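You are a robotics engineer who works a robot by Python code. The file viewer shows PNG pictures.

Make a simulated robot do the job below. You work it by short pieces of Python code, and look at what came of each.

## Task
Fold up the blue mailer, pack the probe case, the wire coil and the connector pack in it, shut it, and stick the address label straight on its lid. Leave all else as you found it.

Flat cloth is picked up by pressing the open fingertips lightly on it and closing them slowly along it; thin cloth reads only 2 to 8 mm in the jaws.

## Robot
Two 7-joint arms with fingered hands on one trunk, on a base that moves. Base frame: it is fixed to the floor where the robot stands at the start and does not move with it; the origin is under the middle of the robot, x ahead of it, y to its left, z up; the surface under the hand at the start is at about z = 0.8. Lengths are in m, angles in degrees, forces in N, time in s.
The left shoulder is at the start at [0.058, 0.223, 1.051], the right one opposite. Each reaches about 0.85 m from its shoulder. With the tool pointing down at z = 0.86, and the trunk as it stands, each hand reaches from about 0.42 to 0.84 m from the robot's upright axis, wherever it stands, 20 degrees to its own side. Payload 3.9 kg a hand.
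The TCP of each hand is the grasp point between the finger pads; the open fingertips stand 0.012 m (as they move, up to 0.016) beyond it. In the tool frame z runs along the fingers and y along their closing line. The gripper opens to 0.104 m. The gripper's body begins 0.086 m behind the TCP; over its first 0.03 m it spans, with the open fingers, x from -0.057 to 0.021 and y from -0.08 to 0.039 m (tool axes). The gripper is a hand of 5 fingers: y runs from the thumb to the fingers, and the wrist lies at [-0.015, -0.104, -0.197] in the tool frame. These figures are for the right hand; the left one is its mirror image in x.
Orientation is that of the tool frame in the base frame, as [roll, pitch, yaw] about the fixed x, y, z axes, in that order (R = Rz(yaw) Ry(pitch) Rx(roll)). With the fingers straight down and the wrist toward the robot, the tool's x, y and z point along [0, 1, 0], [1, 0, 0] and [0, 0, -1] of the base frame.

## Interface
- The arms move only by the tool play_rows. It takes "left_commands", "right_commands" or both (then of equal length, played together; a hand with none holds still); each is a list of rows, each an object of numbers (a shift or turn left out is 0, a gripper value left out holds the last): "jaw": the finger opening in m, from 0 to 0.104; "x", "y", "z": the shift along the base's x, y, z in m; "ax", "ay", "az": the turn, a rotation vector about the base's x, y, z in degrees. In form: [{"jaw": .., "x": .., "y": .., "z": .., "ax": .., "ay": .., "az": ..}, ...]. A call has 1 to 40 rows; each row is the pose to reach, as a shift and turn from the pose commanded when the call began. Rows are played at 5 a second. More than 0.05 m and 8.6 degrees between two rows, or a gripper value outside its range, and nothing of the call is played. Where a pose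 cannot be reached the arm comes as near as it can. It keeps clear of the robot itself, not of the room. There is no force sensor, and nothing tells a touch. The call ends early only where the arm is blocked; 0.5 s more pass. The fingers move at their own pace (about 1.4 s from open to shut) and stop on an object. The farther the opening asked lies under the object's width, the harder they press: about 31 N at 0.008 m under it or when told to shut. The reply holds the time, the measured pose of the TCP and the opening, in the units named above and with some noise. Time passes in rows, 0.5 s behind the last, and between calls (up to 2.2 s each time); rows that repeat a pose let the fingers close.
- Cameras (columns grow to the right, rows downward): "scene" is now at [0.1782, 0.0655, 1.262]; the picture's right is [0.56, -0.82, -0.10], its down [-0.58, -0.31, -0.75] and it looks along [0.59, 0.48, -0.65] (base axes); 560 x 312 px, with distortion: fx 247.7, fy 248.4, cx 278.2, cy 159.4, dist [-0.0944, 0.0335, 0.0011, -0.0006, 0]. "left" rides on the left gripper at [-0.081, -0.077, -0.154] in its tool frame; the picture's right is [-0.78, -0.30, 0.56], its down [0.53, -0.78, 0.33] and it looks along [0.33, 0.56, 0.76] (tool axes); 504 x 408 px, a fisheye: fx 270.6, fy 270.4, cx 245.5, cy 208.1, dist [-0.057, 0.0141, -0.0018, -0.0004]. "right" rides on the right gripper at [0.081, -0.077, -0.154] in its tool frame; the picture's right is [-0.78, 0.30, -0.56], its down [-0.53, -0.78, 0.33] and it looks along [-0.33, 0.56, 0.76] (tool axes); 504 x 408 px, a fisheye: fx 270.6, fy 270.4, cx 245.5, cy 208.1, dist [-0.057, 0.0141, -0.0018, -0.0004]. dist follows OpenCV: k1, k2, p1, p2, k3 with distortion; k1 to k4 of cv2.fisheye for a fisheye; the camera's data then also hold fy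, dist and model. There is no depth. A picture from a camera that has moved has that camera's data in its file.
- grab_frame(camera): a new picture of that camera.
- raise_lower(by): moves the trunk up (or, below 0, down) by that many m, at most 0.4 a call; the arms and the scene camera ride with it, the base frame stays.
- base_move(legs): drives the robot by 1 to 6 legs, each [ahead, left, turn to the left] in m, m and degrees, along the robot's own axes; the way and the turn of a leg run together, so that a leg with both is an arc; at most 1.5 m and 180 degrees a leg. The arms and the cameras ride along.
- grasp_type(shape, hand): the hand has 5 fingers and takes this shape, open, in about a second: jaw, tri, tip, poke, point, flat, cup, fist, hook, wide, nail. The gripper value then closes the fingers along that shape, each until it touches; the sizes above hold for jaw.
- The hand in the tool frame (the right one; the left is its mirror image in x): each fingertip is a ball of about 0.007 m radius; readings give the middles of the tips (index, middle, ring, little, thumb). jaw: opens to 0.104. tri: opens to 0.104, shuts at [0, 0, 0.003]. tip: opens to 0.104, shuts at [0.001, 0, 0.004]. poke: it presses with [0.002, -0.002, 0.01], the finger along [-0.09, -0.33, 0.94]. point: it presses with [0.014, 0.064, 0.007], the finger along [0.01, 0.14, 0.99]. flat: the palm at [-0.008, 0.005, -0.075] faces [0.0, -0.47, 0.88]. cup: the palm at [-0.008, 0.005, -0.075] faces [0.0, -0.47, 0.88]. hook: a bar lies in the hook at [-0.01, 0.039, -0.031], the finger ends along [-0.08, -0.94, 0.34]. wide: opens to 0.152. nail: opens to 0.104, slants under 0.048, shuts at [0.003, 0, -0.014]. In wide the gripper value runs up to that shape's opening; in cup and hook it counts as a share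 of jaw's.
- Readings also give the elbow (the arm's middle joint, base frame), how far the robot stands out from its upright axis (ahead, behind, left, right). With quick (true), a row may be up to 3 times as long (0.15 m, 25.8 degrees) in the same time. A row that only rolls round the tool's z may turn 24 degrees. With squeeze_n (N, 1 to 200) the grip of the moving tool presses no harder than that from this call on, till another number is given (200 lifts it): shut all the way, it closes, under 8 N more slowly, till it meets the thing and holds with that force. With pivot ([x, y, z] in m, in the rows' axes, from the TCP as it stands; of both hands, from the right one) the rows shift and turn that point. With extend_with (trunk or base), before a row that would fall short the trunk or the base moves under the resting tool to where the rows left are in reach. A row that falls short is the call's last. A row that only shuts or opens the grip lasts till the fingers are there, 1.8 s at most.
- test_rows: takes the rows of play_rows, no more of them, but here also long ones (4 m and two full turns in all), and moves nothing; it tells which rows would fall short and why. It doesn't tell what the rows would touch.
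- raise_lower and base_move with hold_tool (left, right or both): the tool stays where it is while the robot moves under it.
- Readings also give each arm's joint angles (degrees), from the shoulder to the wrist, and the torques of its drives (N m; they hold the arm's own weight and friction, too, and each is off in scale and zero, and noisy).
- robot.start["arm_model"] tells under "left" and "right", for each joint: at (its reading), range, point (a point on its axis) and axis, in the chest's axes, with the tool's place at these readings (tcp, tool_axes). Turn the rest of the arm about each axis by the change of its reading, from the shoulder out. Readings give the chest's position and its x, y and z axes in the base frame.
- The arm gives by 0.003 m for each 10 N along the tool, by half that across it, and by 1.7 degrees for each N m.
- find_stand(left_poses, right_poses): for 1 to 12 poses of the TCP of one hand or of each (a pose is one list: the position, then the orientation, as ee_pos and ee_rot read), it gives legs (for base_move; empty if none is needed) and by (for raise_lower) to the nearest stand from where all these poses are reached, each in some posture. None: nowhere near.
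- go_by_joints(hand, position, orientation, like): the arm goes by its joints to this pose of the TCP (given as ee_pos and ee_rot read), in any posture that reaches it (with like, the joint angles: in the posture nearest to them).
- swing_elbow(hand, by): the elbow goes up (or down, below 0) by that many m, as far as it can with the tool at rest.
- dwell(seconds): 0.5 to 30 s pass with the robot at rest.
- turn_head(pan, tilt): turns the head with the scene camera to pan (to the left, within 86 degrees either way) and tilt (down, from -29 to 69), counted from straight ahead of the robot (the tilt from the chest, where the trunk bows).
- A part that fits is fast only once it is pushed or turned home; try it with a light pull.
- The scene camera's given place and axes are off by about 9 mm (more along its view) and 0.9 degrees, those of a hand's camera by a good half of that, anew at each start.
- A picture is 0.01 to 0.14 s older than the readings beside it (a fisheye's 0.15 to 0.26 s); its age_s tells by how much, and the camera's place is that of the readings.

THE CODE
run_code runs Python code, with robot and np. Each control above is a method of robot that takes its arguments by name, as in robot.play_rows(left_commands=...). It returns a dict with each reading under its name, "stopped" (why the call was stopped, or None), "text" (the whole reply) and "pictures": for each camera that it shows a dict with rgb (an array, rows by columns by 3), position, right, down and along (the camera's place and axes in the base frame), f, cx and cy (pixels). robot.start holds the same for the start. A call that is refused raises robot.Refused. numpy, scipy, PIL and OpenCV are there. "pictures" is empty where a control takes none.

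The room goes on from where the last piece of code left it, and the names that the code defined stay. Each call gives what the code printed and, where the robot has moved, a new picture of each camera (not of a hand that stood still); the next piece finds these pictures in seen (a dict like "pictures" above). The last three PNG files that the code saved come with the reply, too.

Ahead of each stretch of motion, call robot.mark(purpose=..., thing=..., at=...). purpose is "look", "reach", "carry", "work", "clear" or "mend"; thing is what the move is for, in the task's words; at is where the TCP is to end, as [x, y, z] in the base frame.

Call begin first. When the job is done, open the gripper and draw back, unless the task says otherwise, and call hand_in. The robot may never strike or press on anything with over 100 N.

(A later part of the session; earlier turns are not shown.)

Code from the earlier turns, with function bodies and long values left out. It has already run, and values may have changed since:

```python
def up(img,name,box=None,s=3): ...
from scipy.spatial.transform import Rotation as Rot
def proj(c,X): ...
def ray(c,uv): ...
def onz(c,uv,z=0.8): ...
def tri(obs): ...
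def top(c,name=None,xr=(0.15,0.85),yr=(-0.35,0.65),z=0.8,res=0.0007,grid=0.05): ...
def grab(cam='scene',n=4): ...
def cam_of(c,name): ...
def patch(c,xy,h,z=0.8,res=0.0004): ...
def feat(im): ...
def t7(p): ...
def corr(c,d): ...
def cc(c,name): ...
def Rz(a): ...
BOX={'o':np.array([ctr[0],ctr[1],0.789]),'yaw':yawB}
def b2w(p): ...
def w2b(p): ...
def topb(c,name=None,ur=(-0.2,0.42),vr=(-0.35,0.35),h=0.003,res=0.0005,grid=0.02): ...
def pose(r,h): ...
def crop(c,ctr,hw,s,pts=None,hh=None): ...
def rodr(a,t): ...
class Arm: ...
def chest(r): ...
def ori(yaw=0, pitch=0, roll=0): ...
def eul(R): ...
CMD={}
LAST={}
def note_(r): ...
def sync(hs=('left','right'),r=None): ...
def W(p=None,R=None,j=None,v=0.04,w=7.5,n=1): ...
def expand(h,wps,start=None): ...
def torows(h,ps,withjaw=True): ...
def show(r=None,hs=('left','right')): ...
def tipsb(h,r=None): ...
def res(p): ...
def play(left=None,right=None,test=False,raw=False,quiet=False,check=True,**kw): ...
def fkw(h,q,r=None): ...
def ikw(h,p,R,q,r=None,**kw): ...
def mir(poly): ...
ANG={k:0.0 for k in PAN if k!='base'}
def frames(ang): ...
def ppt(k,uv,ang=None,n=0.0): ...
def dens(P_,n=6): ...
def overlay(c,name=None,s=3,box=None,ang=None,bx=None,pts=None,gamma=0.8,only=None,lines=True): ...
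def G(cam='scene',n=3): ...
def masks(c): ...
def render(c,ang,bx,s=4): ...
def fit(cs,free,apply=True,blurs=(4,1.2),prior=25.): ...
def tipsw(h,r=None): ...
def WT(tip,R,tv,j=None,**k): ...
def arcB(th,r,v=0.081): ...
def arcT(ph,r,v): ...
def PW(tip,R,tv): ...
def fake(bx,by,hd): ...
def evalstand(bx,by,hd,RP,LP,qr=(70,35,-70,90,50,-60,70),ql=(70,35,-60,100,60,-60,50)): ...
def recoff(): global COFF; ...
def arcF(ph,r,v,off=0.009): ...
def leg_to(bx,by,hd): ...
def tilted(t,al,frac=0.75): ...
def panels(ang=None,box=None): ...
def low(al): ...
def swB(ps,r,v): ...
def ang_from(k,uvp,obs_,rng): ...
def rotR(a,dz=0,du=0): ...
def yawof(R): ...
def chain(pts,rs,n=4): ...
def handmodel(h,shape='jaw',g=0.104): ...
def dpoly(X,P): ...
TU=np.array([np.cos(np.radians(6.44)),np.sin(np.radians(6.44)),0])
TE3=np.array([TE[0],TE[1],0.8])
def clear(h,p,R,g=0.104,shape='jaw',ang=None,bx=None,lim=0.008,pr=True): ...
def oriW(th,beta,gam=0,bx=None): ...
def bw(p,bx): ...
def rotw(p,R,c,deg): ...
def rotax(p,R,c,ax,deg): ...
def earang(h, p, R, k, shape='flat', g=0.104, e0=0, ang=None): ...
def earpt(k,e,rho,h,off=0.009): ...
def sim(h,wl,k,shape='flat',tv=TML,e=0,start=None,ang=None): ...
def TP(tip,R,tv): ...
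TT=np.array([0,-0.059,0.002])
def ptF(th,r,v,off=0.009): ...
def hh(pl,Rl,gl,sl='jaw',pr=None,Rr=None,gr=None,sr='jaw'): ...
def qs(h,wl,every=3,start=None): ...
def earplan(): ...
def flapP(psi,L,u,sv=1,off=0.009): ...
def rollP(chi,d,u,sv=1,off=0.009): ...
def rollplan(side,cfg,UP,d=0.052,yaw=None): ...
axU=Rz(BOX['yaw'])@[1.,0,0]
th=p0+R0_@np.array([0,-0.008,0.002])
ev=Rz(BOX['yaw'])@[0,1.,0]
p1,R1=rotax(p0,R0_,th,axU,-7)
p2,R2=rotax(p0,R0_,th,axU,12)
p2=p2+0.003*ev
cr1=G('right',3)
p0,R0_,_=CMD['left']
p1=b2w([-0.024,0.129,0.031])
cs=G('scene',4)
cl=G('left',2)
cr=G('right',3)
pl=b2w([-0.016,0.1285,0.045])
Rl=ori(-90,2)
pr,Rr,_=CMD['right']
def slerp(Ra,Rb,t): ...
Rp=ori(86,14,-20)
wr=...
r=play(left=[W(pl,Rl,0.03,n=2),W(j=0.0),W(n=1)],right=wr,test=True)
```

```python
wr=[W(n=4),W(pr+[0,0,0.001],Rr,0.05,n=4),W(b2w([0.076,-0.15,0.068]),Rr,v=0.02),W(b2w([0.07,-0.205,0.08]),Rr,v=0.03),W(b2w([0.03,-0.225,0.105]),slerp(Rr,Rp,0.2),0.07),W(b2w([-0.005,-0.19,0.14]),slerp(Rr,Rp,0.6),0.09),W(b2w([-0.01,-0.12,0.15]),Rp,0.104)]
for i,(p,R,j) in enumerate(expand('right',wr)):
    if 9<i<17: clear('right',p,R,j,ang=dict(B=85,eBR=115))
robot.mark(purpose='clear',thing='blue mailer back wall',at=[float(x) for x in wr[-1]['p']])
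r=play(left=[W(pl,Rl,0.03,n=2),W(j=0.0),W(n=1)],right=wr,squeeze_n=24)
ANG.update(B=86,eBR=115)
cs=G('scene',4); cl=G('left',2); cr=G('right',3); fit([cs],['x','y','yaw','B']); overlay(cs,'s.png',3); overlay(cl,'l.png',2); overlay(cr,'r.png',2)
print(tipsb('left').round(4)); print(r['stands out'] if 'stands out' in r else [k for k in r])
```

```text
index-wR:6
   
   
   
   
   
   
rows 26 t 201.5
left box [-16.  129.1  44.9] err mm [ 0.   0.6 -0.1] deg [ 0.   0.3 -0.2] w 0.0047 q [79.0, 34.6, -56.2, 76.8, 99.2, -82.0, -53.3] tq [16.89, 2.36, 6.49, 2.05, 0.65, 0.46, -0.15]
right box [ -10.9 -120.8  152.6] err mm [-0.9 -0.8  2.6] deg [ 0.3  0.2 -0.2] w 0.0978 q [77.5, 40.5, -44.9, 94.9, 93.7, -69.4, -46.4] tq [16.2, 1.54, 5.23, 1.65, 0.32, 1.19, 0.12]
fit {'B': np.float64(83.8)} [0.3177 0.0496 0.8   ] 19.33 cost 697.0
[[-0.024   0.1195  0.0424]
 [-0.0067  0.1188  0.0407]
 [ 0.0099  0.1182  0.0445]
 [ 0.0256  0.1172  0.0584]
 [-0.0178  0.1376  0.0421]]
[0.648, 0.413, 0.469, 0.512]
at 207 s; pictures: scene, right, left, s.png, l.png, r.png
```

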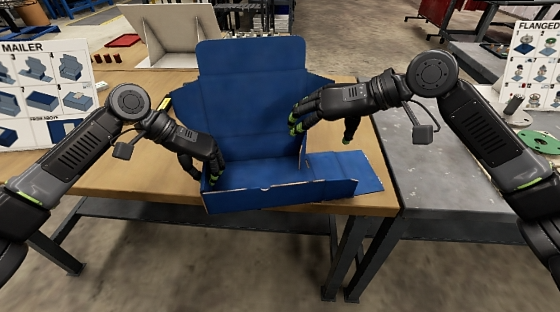

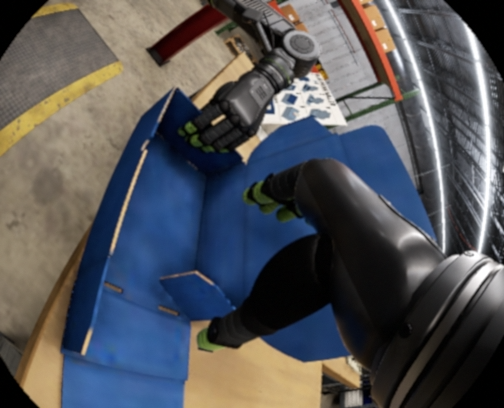

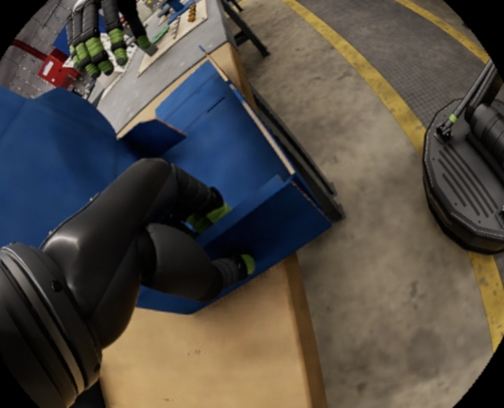

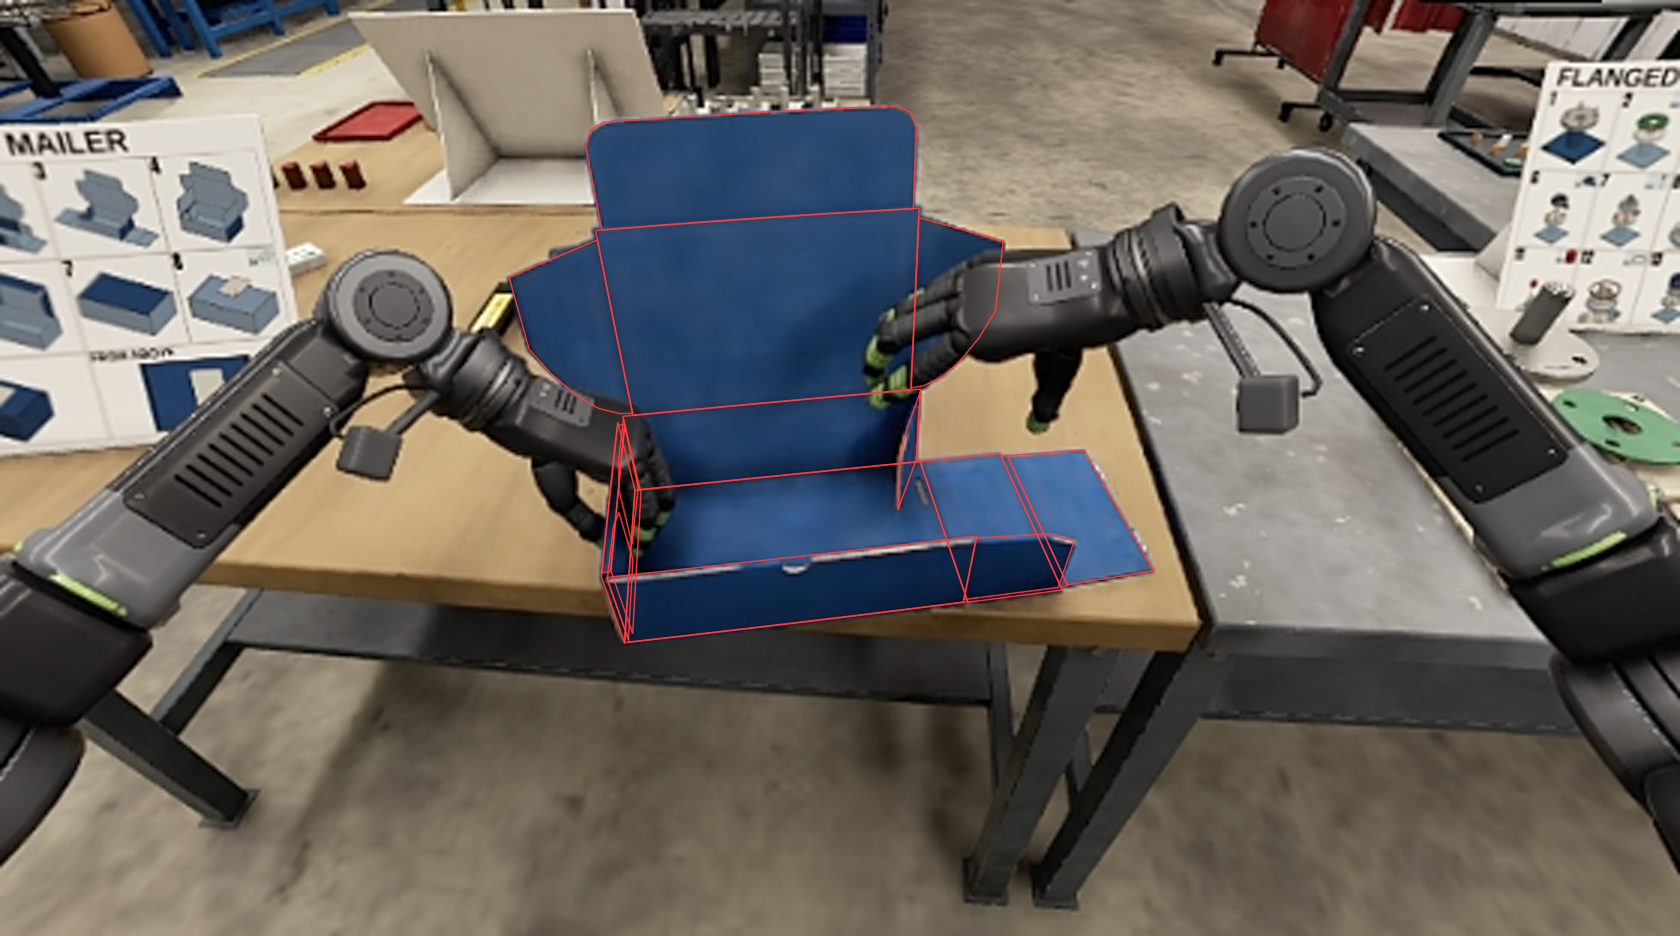

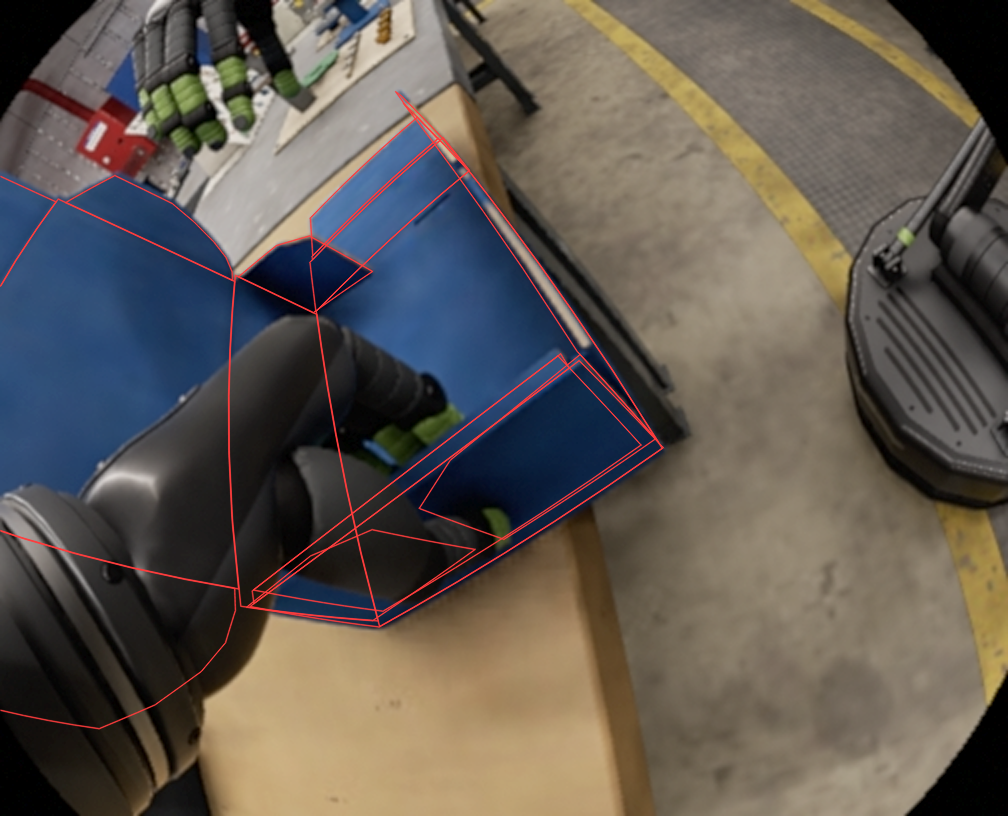

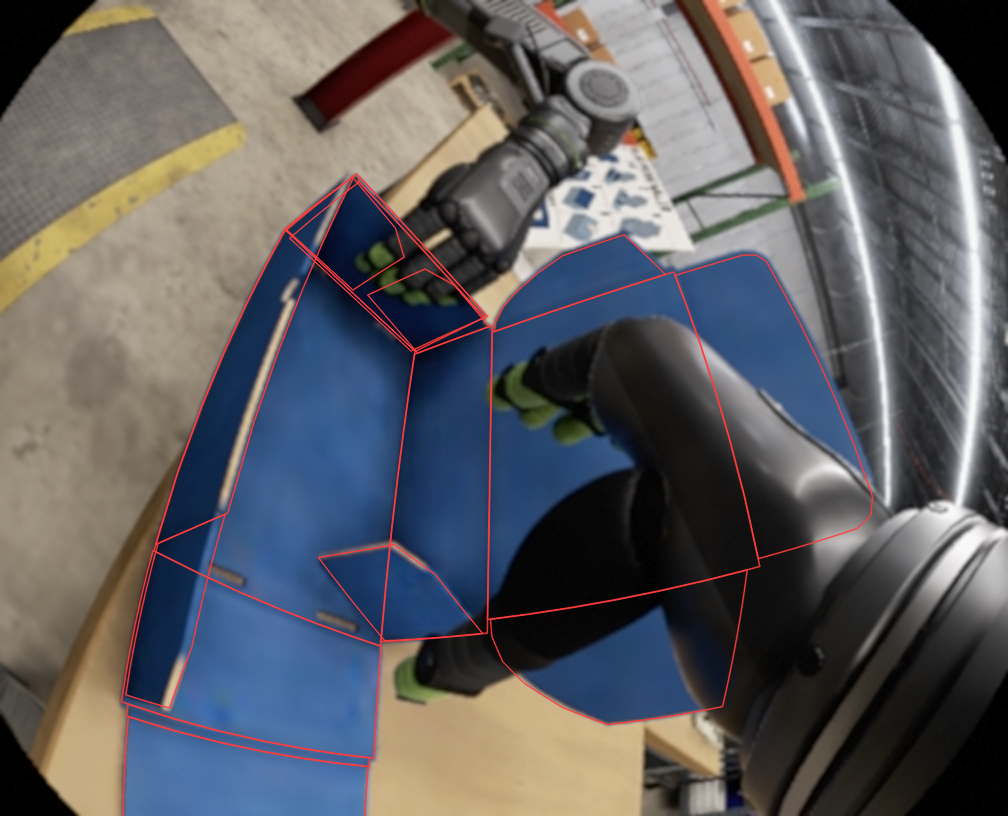

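```python
x,y,hd=LAST['robot x, y, heading']; on=np.array([0.312,0.07,0.8]); d=Rz(np.radians(-23))@(np.array([x,y,0.8])-BOX['o'])
leg=leg_to(on[0]+d[0],on[1]+d[1],hd-23); print(leg)
robot.mark(purpose='carry',thing='blue mailer',at=[float(v) for v in on+Rz(np.radians(-23))@(CMD['left'][0]-BOX['o'])])
def ride(r,x0,y0,h0,hs):
    x1,y1,h1=r['robot x, y, heading']; M=Rz(np.radians(h1-h0)); f=lambda p: np.array([x1,y1,0])+M@(p-np.array([x0,y0,0]))
    return f,M
r=note_(robot.base_move(legs=[leg])); print(r['stopped'],r['robot x, y, heading'])
f,M=ride(r,x,y,hd,None); BOX['o']=f(BOX['o']); BOX['yaw']+=np.radians(r['robot x, y, heading'][2]-hd); sync()
cs=G('scene',4); cl=G('left',2); cr=G('right',3); fit([cs],['x','y','yaw','B']); overlay(cs,'s.png',3); overlay(cr,'r.png',2)
show(r); print(tipsb('left').round(4))
def edge(vs): return [(v, round(float(-((b2w([0,v,0])-TE3)@TU)/(Rz(BOX['yaw'])[:,0]@TU)),3)) for v in vs]
print(edge((-0.32,-0.27,-0.13,0,0.13)))
```

```text
[-0.006994109212026989, 0.26543492379354056, -23.0]
None [-0.291, 0.1528, -8.0]
fit {'B': np.float64(83.6)} [0.3106 0.0726 0.8   ] -2.4 cost 873.4
left box [-13.1 129.   44.1] err mm [0. 0. 0.] deg [0. 0. 0.] w 0.0047 q [79.7, 33.5, -56.9, 77.2, 98.3, -81.8, -51.7] tq [17.07, 0.93, 6.37, 2.12, 0.53, 0.54, -0.04]
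right box [ -29.7 -119.3  152.1] err mm [0. 0. 0.] deg [0. 0. 0.] w 0.0978 q [76.5, 42.0, -43.8, 94.9, 95.3, -69.4, -48.1] tq [15.52, 2.7, 5.19, 1.65, 0.41, 1.17, 0.13]
[[-0.0207  0.1202  0.0409]
 [-0.0037  0.1186  0.041 ]
 [ 0.0145  0.119   0.0446]
 [ 0.0278  0.118   0.0575]
 [-0.0129  0.1381  0.0404]]
[(-0.32, -0.005), (-0.27, -0.013), (-0.13, -0.035), (0, -0.055), (0.13, -0.075)]
at 215 s; pictures: scene, right, left, s.png, r.png
```

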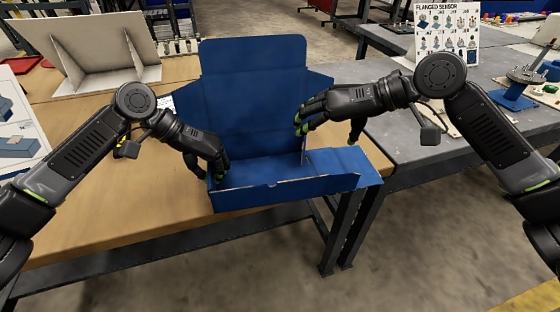

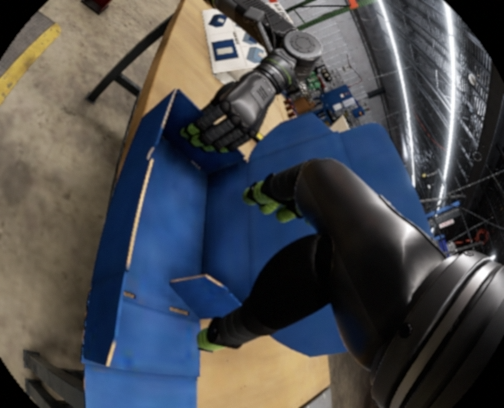

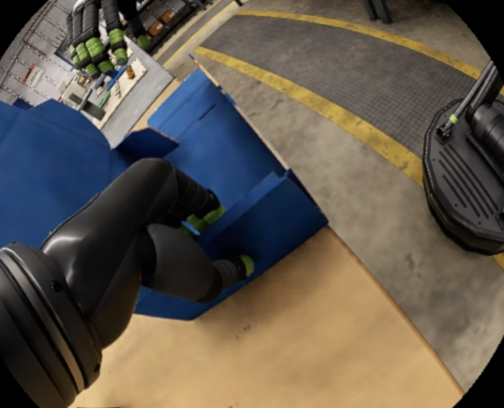

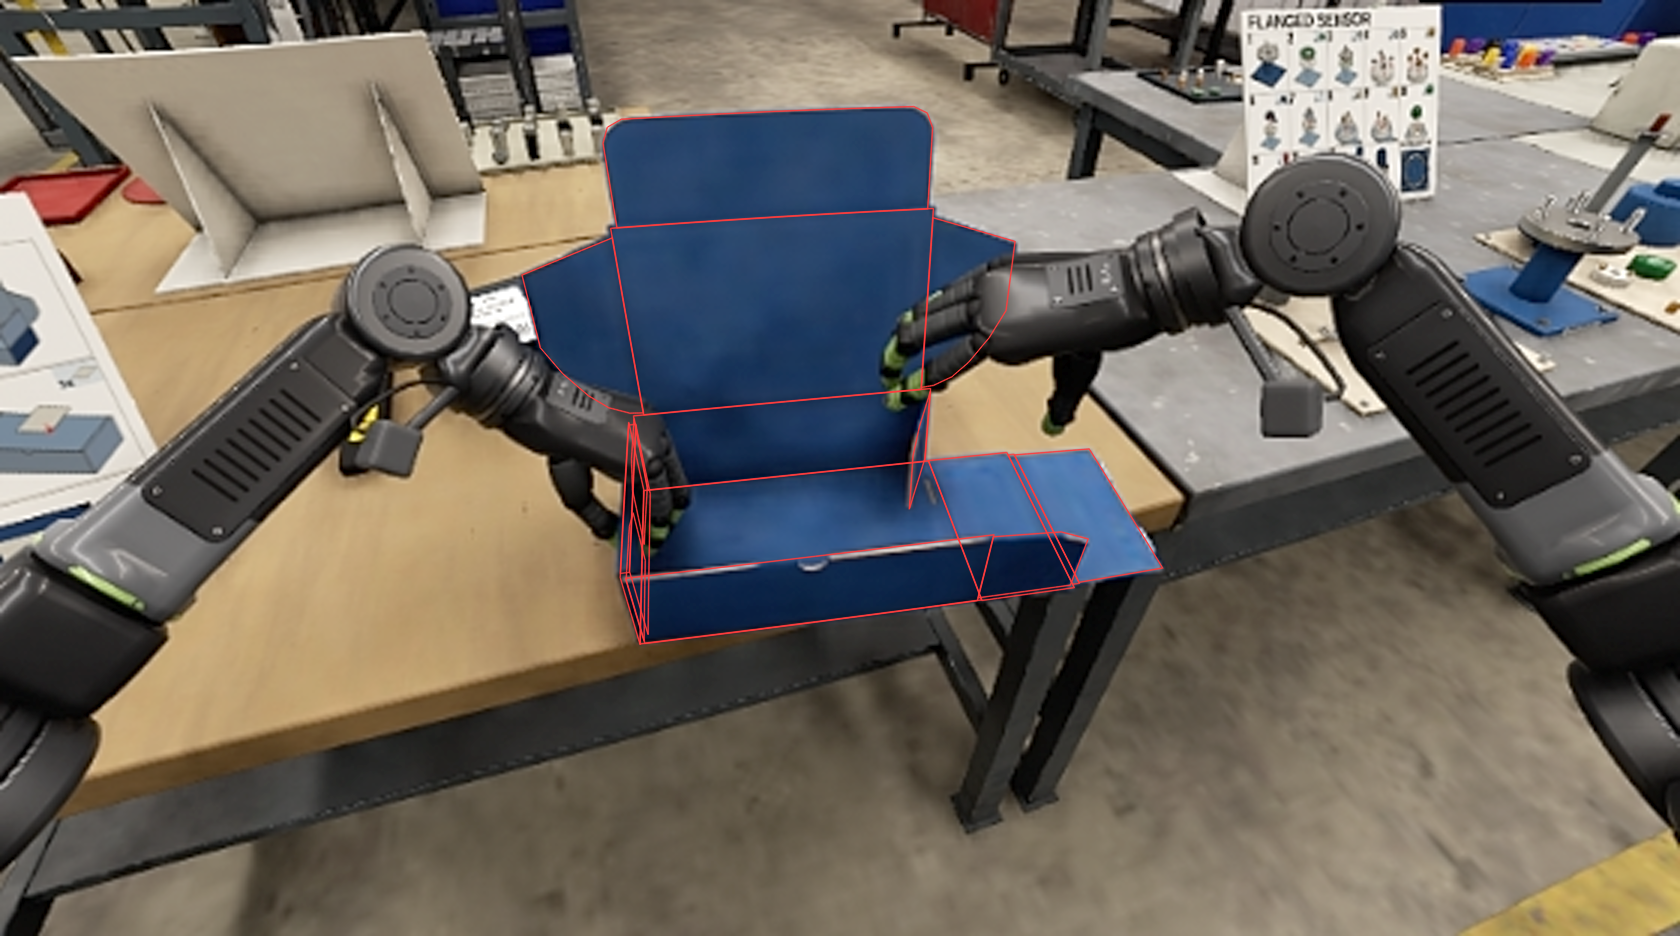

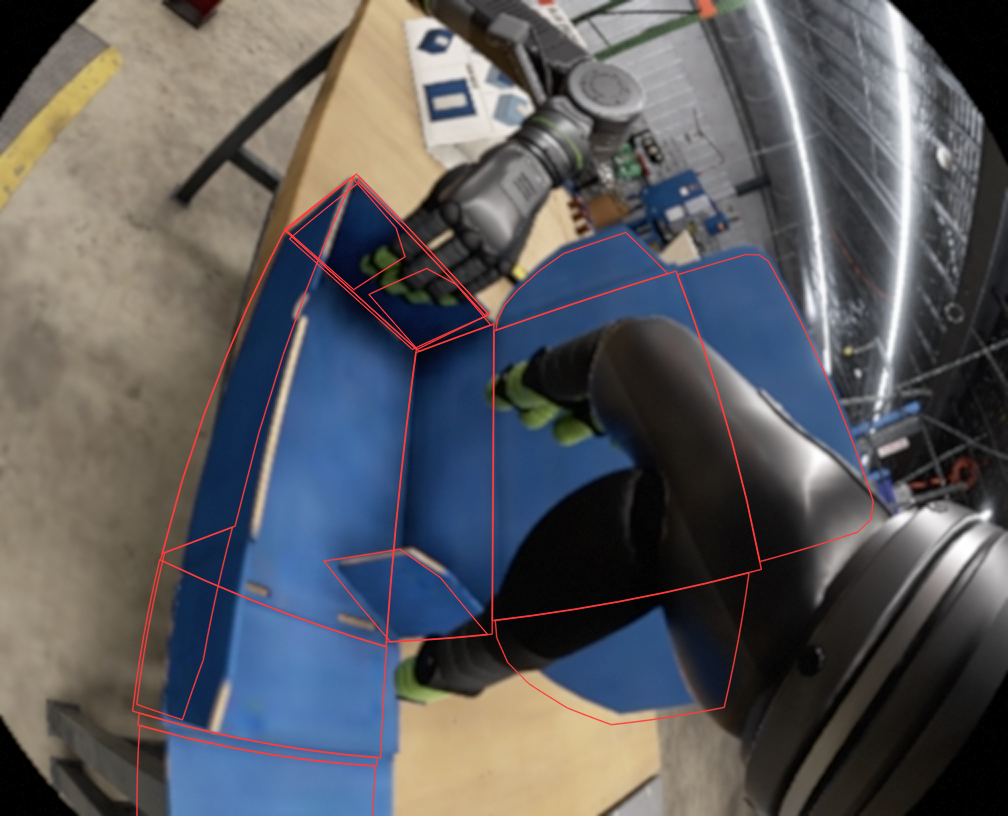

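```python
cs=G('scene',4); cl=G('left',3); cr=G('right',3)
a,b=fit([cs],['x','y','z','yaw','B','pit','rol'],apply=False)
a2,b2=fit([cs,cr,cl],['x','y','z','yaw','B','pit','rol'],apply=False)
overlay(cr,'r.png',2,ang=a2,bx=b2); overlay(cl,'l.png',2,ang=a2,bx=b2); overlay(cs,'s.png',6,box=(150,20,420,230),ang=a2,bx=b2)
```

```text
fit {'B': np.float64(83.7), 'pit': np.float64(-0.2), 'rol': np.float64(0.2)} [0.3202 0.0728 0.8016] 2.54 cost 865.8
fit {'B': np.float64(84.5), 'pit': np.float64(-1.6), 'rol': np.float64(0.1)} [0.3265 0.0754 0.7992] 1.63 cost 1745.8
at 222 s; pictures: r.png, l.png, s.png
```

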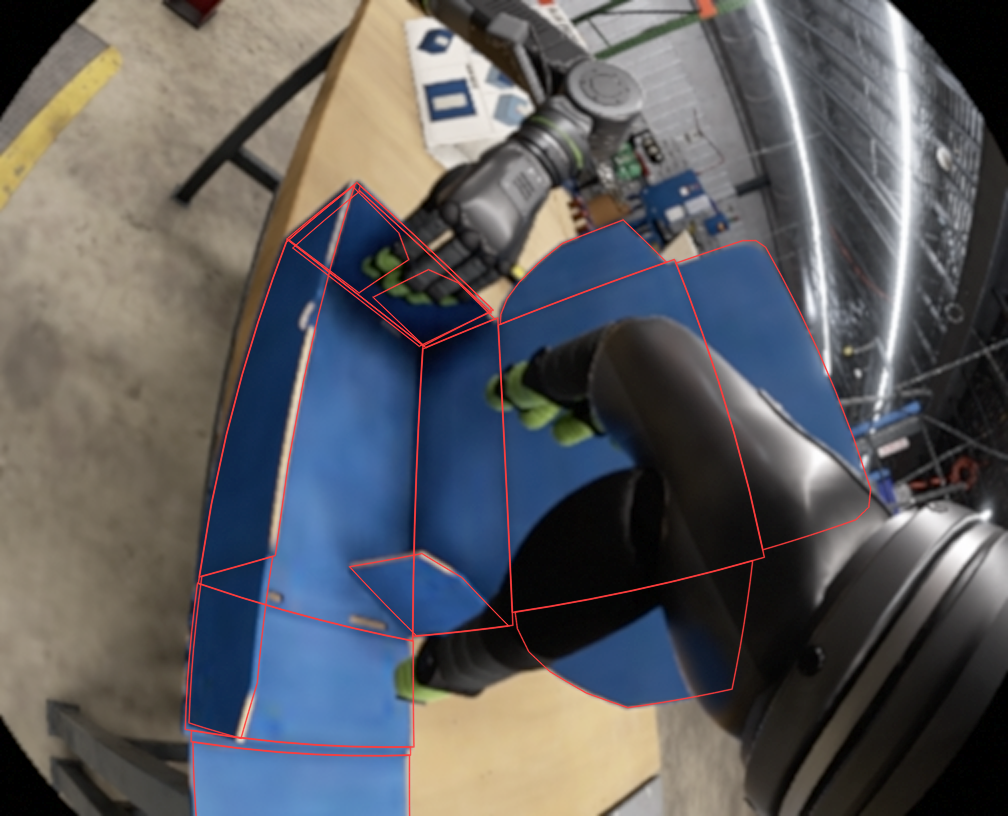

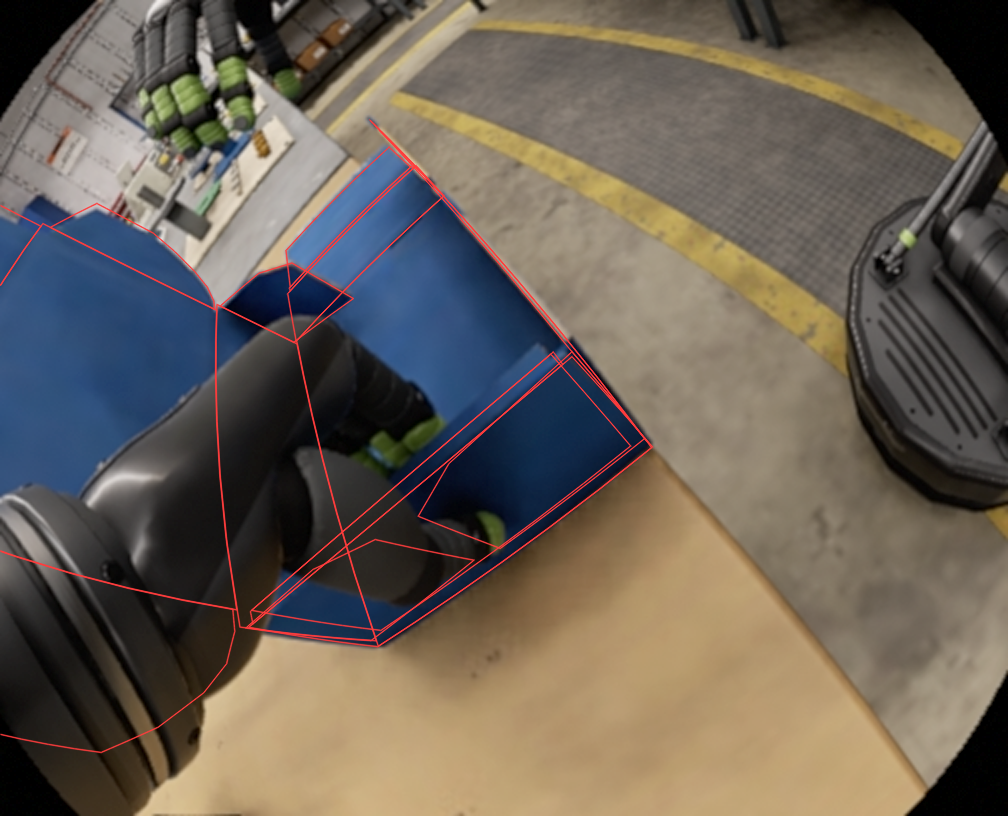

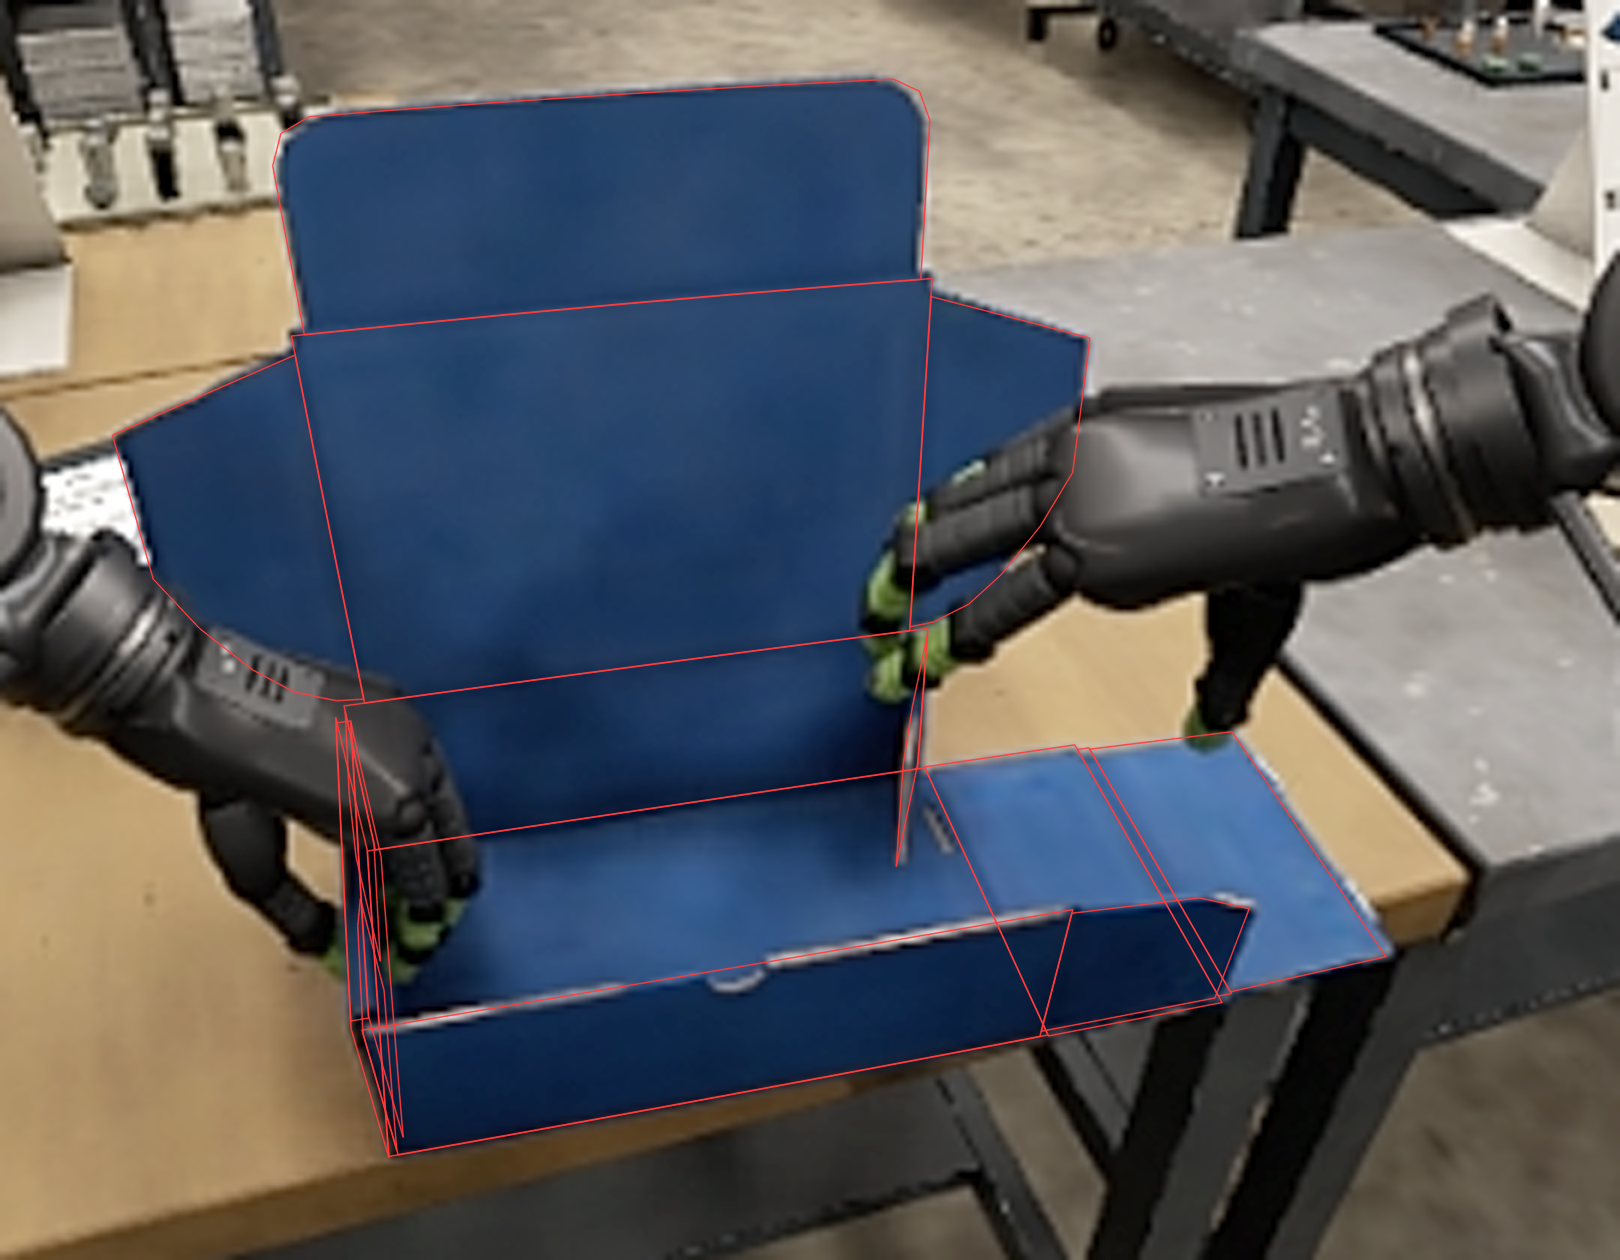

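```python
cs=G('scene',3); fit([cs],['x','y','yaw','B'])
cs=G('scene',3); fit([cs],['x','y','yaw','B'])
print(edge((-0.32,-0.27,-0.13,0,0.13)))
```

```text
fit {'B': np.float64(83.7)} [0.3246 0.0732 0.8   ] 1.92 cost 856.1
fit {'B': np.float64(83.7)} [0.3245 0.0731 0.8   ] 1.97 cost 860.2
[(-0.32, -0.044), (-0.27, -0.048), (-0.13, -0.058), (0, -0.069), (0.13, -0.079)]
at 228 s; pictures: none, as the robot has not moved
```

```python
ANG.update(B=85,lid=-1.3,F=87,eBR=115)
p0,R0_,_=CMD['left']; p1,R1=rotw(p0,R0_,p0,-5.5)
BOX['o']=p0+Rz(np.radians(-5))@(BOX['o']-p0); BOX['yaw']-=np.radians(5)
def earin(e,rho=60,r=48,n=9): 
    A=dict(ANG); A['eBR']=e; return ppt('eBR',(82.5+r,-(127.5+rho)),A,n=n)
Rp=ori(86,8,-22)
t0=earin(115,n=15); print(t0)
for e in (115,100,85,70,55): 
    p,_=TP(earin(e),Rp,TT); print(e,hh(p1,R1,0.01,pr=p,Rr=Rp,gr=0.104),end=''); clear('right',p,Rp,ang={'eBR':e},lim=0.012)
wr=[WT(t0+[0,0,0.055],Rp,TT,v=0.025)]
robot.mark(purpose='reach',thing='blue mailer right back ear',at=[float(x) for x in wr[-1]['p']])
r=play(left=[W(p1,R1,n=3),W(p1-[0,0,0.002],R1,n=1)],right=wr)
cs=G('scene',3); cr=G('right',2); fit([cs],['x','y','yaw','B']); overlay(cs,'s.png',5,box=(150,20,440,230),pts=tipsw('right')); overlay(cr,'r.png',2,pts=[b2w(earin(115,n=15))]); print(edge((-0.32,-0.27,-0.13,0,0.13)))
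```

```text
[ 0.0388 -0.0885  0.0532]
115 0.045   ring-B:12 ring-lid:12 little-lid:6 thumb-eBR:-7
100 0.059   thumb-eBR:-4
85 0.074   thumb-eBR:-2
70 0.09   thumb-eBR:0
55 0.105   little-lid:10 thumb-eBR:0
rows 5 t 231.1
left box [-19.9 131.   44.1] err mm [-2.9  1.4  2. ] deg [-0.4  0.1  0.1] w 0.0052 q [80.1, 31.7, -56.6, 73.9, 100.1, -85.2, -57.7] tq [15.3, 1.08, 4.71, 2.27, 0.39, 0.07, -0.16]
right box [ 41.8 -33.  120.5] err mm [-0.3 -2.6  2.2] deg [-0.1 -0.  -0.1] w 0.0978 q [82.9, 23.1, -51.8, 75.5, 85.9, -68.8, -54.9] tq [18.65, 1.29, 4.64, 3.29, 0.43, 1.08, 0.18]
fit {'B': np.float64(84.3)} [0.3174 0.0716 0.8   ] 0.17 cost 885.2
[(-0.32, -0.026), (-0.27, -0.032), (-0.13, -0.047), (0, -0.062), (0.13, -0.076)]
at 234 s; pictures: scene, right, left, s.png, r.png
```

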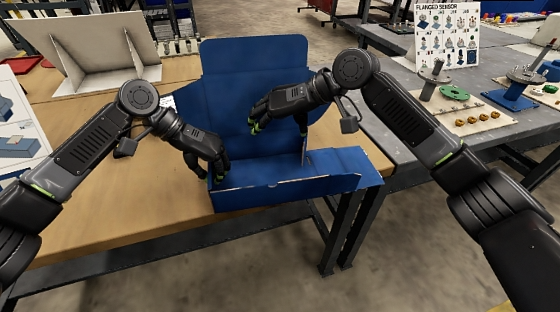

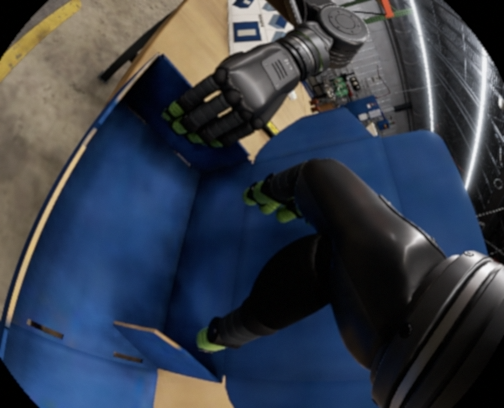

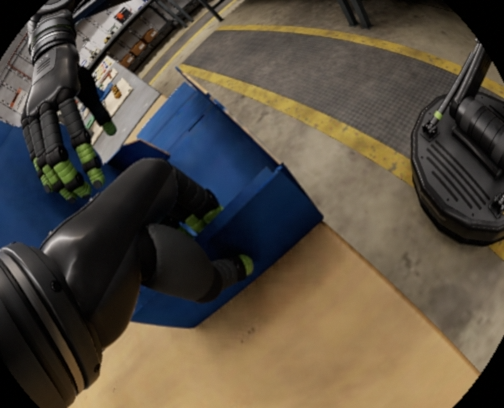

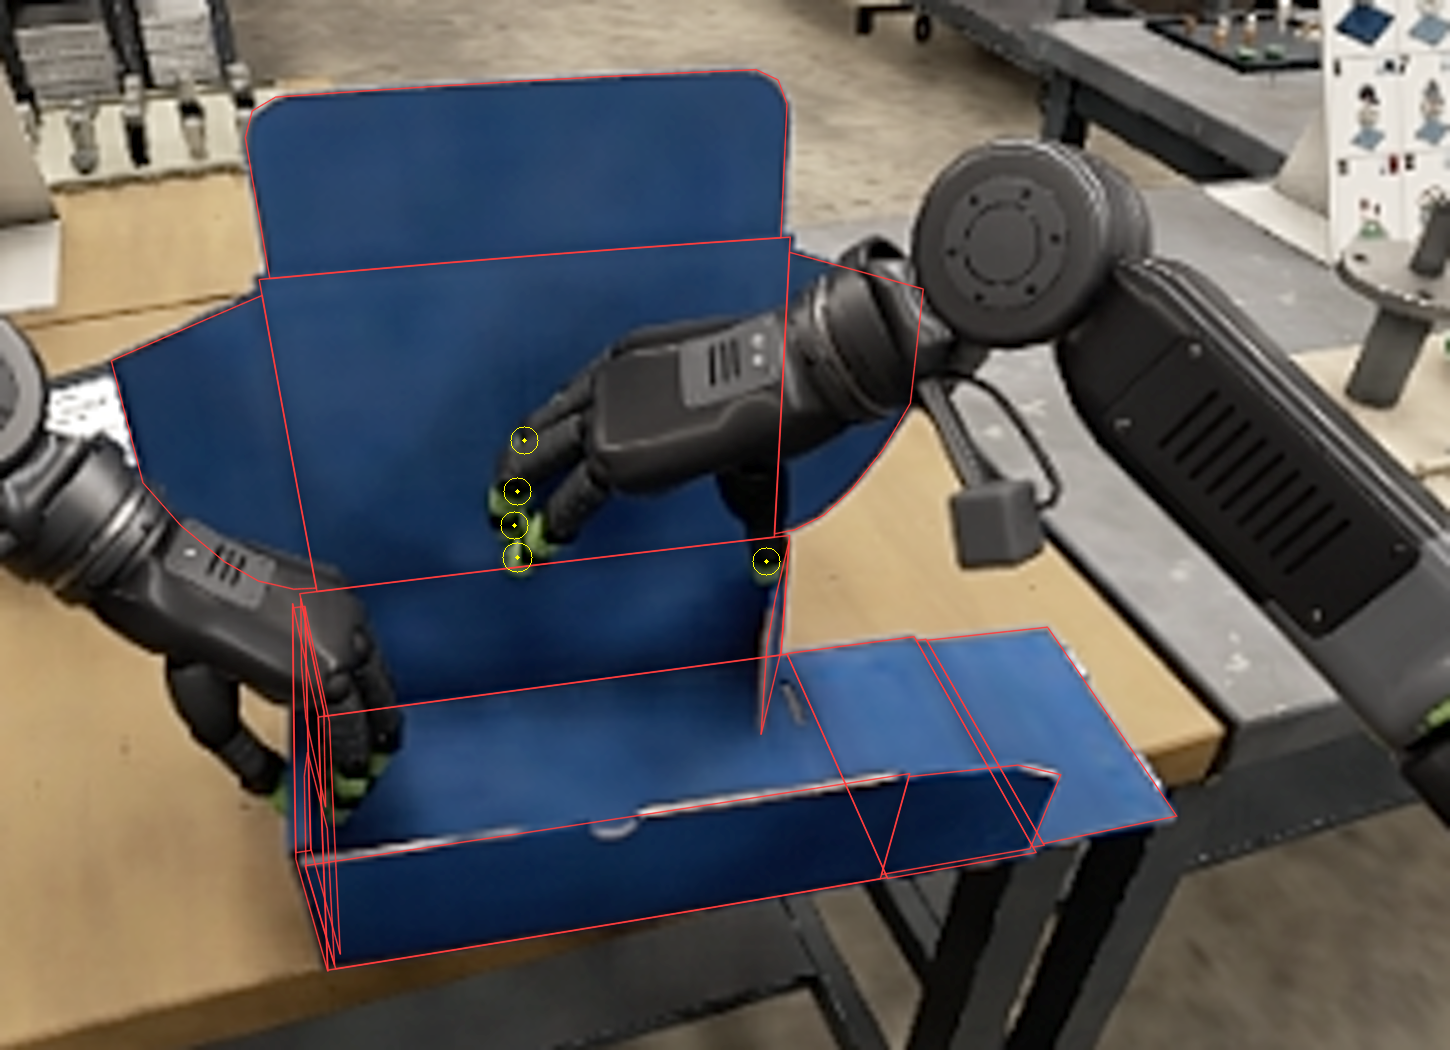

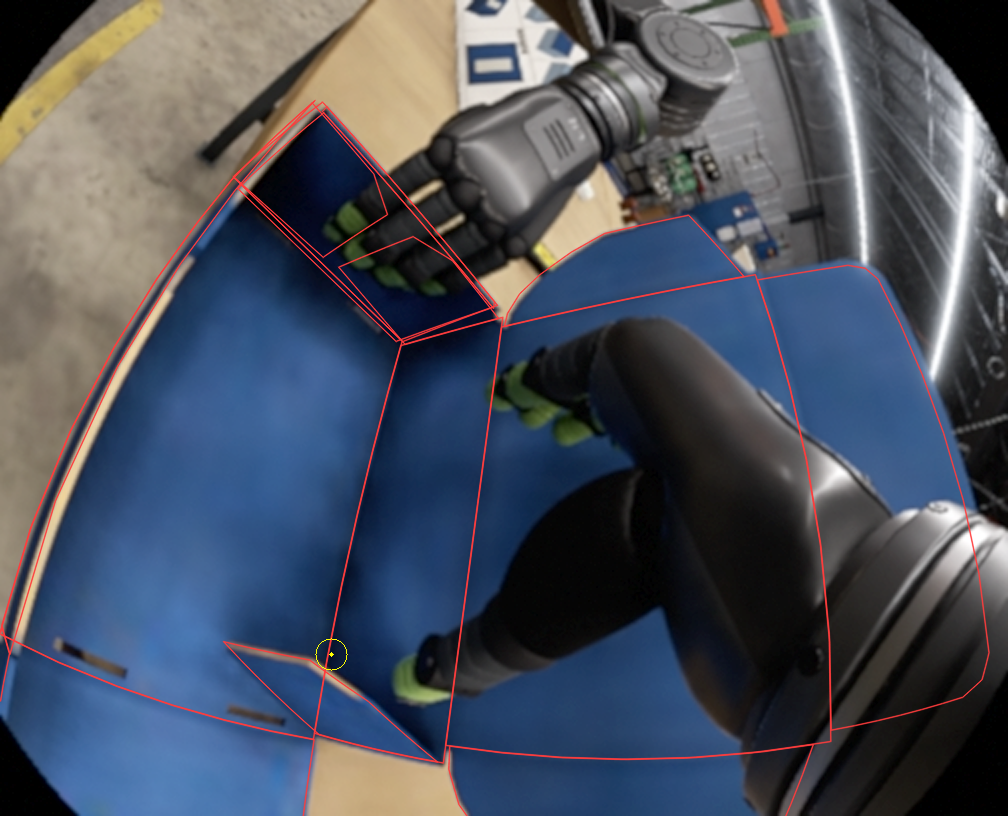

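```python
Rp=ori(92,4,-17)
t0=earin(115,rho=60,r=46,n=19)
wr=[WT(t0+[0,0,0.03],Rp,TT,v=0.02),WT(t0,Rp,TT,v=0.015)]+[WT(earin(e,58,46,n),Rp,TT) for e,n in ((108,13),(94,11),(81,10),(69,9),(60,9))]+[W(n=3)]+[WT(earin(e,58,46,n),Rp,TT) for e,n in ((72,9),(85,10),(98,12))]
for p,R,j in expand('right',wr): print(w2b(p+R@TT).round(3),hh(*CMD['left'][:2],0.01,pr=p,Rr=R,gr=j),end=''); clear('right',p,R,lim=0.01)
robot.mark(purpose='work',thing='blue mailer right back ear',at=[float(x) for x in wr[6]['p']])
r=play(right=wr)
ANG['eBR']=88
cs=G('scene',3); cr=G('right',2); cl=G('left',2); fit([cs],['x','y','yaw','B']); overlay(cs,'s.png',5,box=(150,20,440,230),pts=tipsw('right')); overlay(cr,'r.png',2,pts=tipsw('right'))
```

```text
[ 0.035 -0.088  0.095] 0.043   
[ 0.041 -0.085  0.082] 0.036   
[ 0.041 -0.085  0.067] 0.033   thumb-eBR:7
[ 0.041 -0.085  0.052] 0.035   thumb-eBR:3
[ 0.036 -0.097  0.052] 0.046   thumb-eBR:-9
[ 0.03  -0.112  0.053] 0.061   thumb-eBR:3
[ 0.029 -0.127  0.053] 0.075   
[ 0.03  -0.14   0.053] 0.088   
[ 0.033 -0.149  0.052] 0.097   
[ 0.033 -0.149  0.052] 0.097   
[ 0.033 -0.149  0.052] 0.097   
[ 0.033 -0.149  0.052] 0.097   
[ 0.029 -0.137  0.053] 0.085   
[ 0.029 -0.123  0.053] 0.071   
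[ 0.032 -0.108  0.053] 0.057   thumb-eBR:-2
rows 15 t 238.6
right box [ 28.2 -51.1  59.2] err mm [-0.8 -2.3  0.7] deg [-0.1  0.2  0.3] w 0.103 q [80.9, 20.4, -52.5, 65.2, 91.0, -76.3, -70.7] tq [18.98, 0.94, 4.45, 3.93, 0.49, 0.86, 0.16]
fit {'B': np.float64(83.8)} [0.3158 0.0707 0.8   ] 0.15 cost 894.3
at 239 s; pictures: scene, right, s.png, r.png
```

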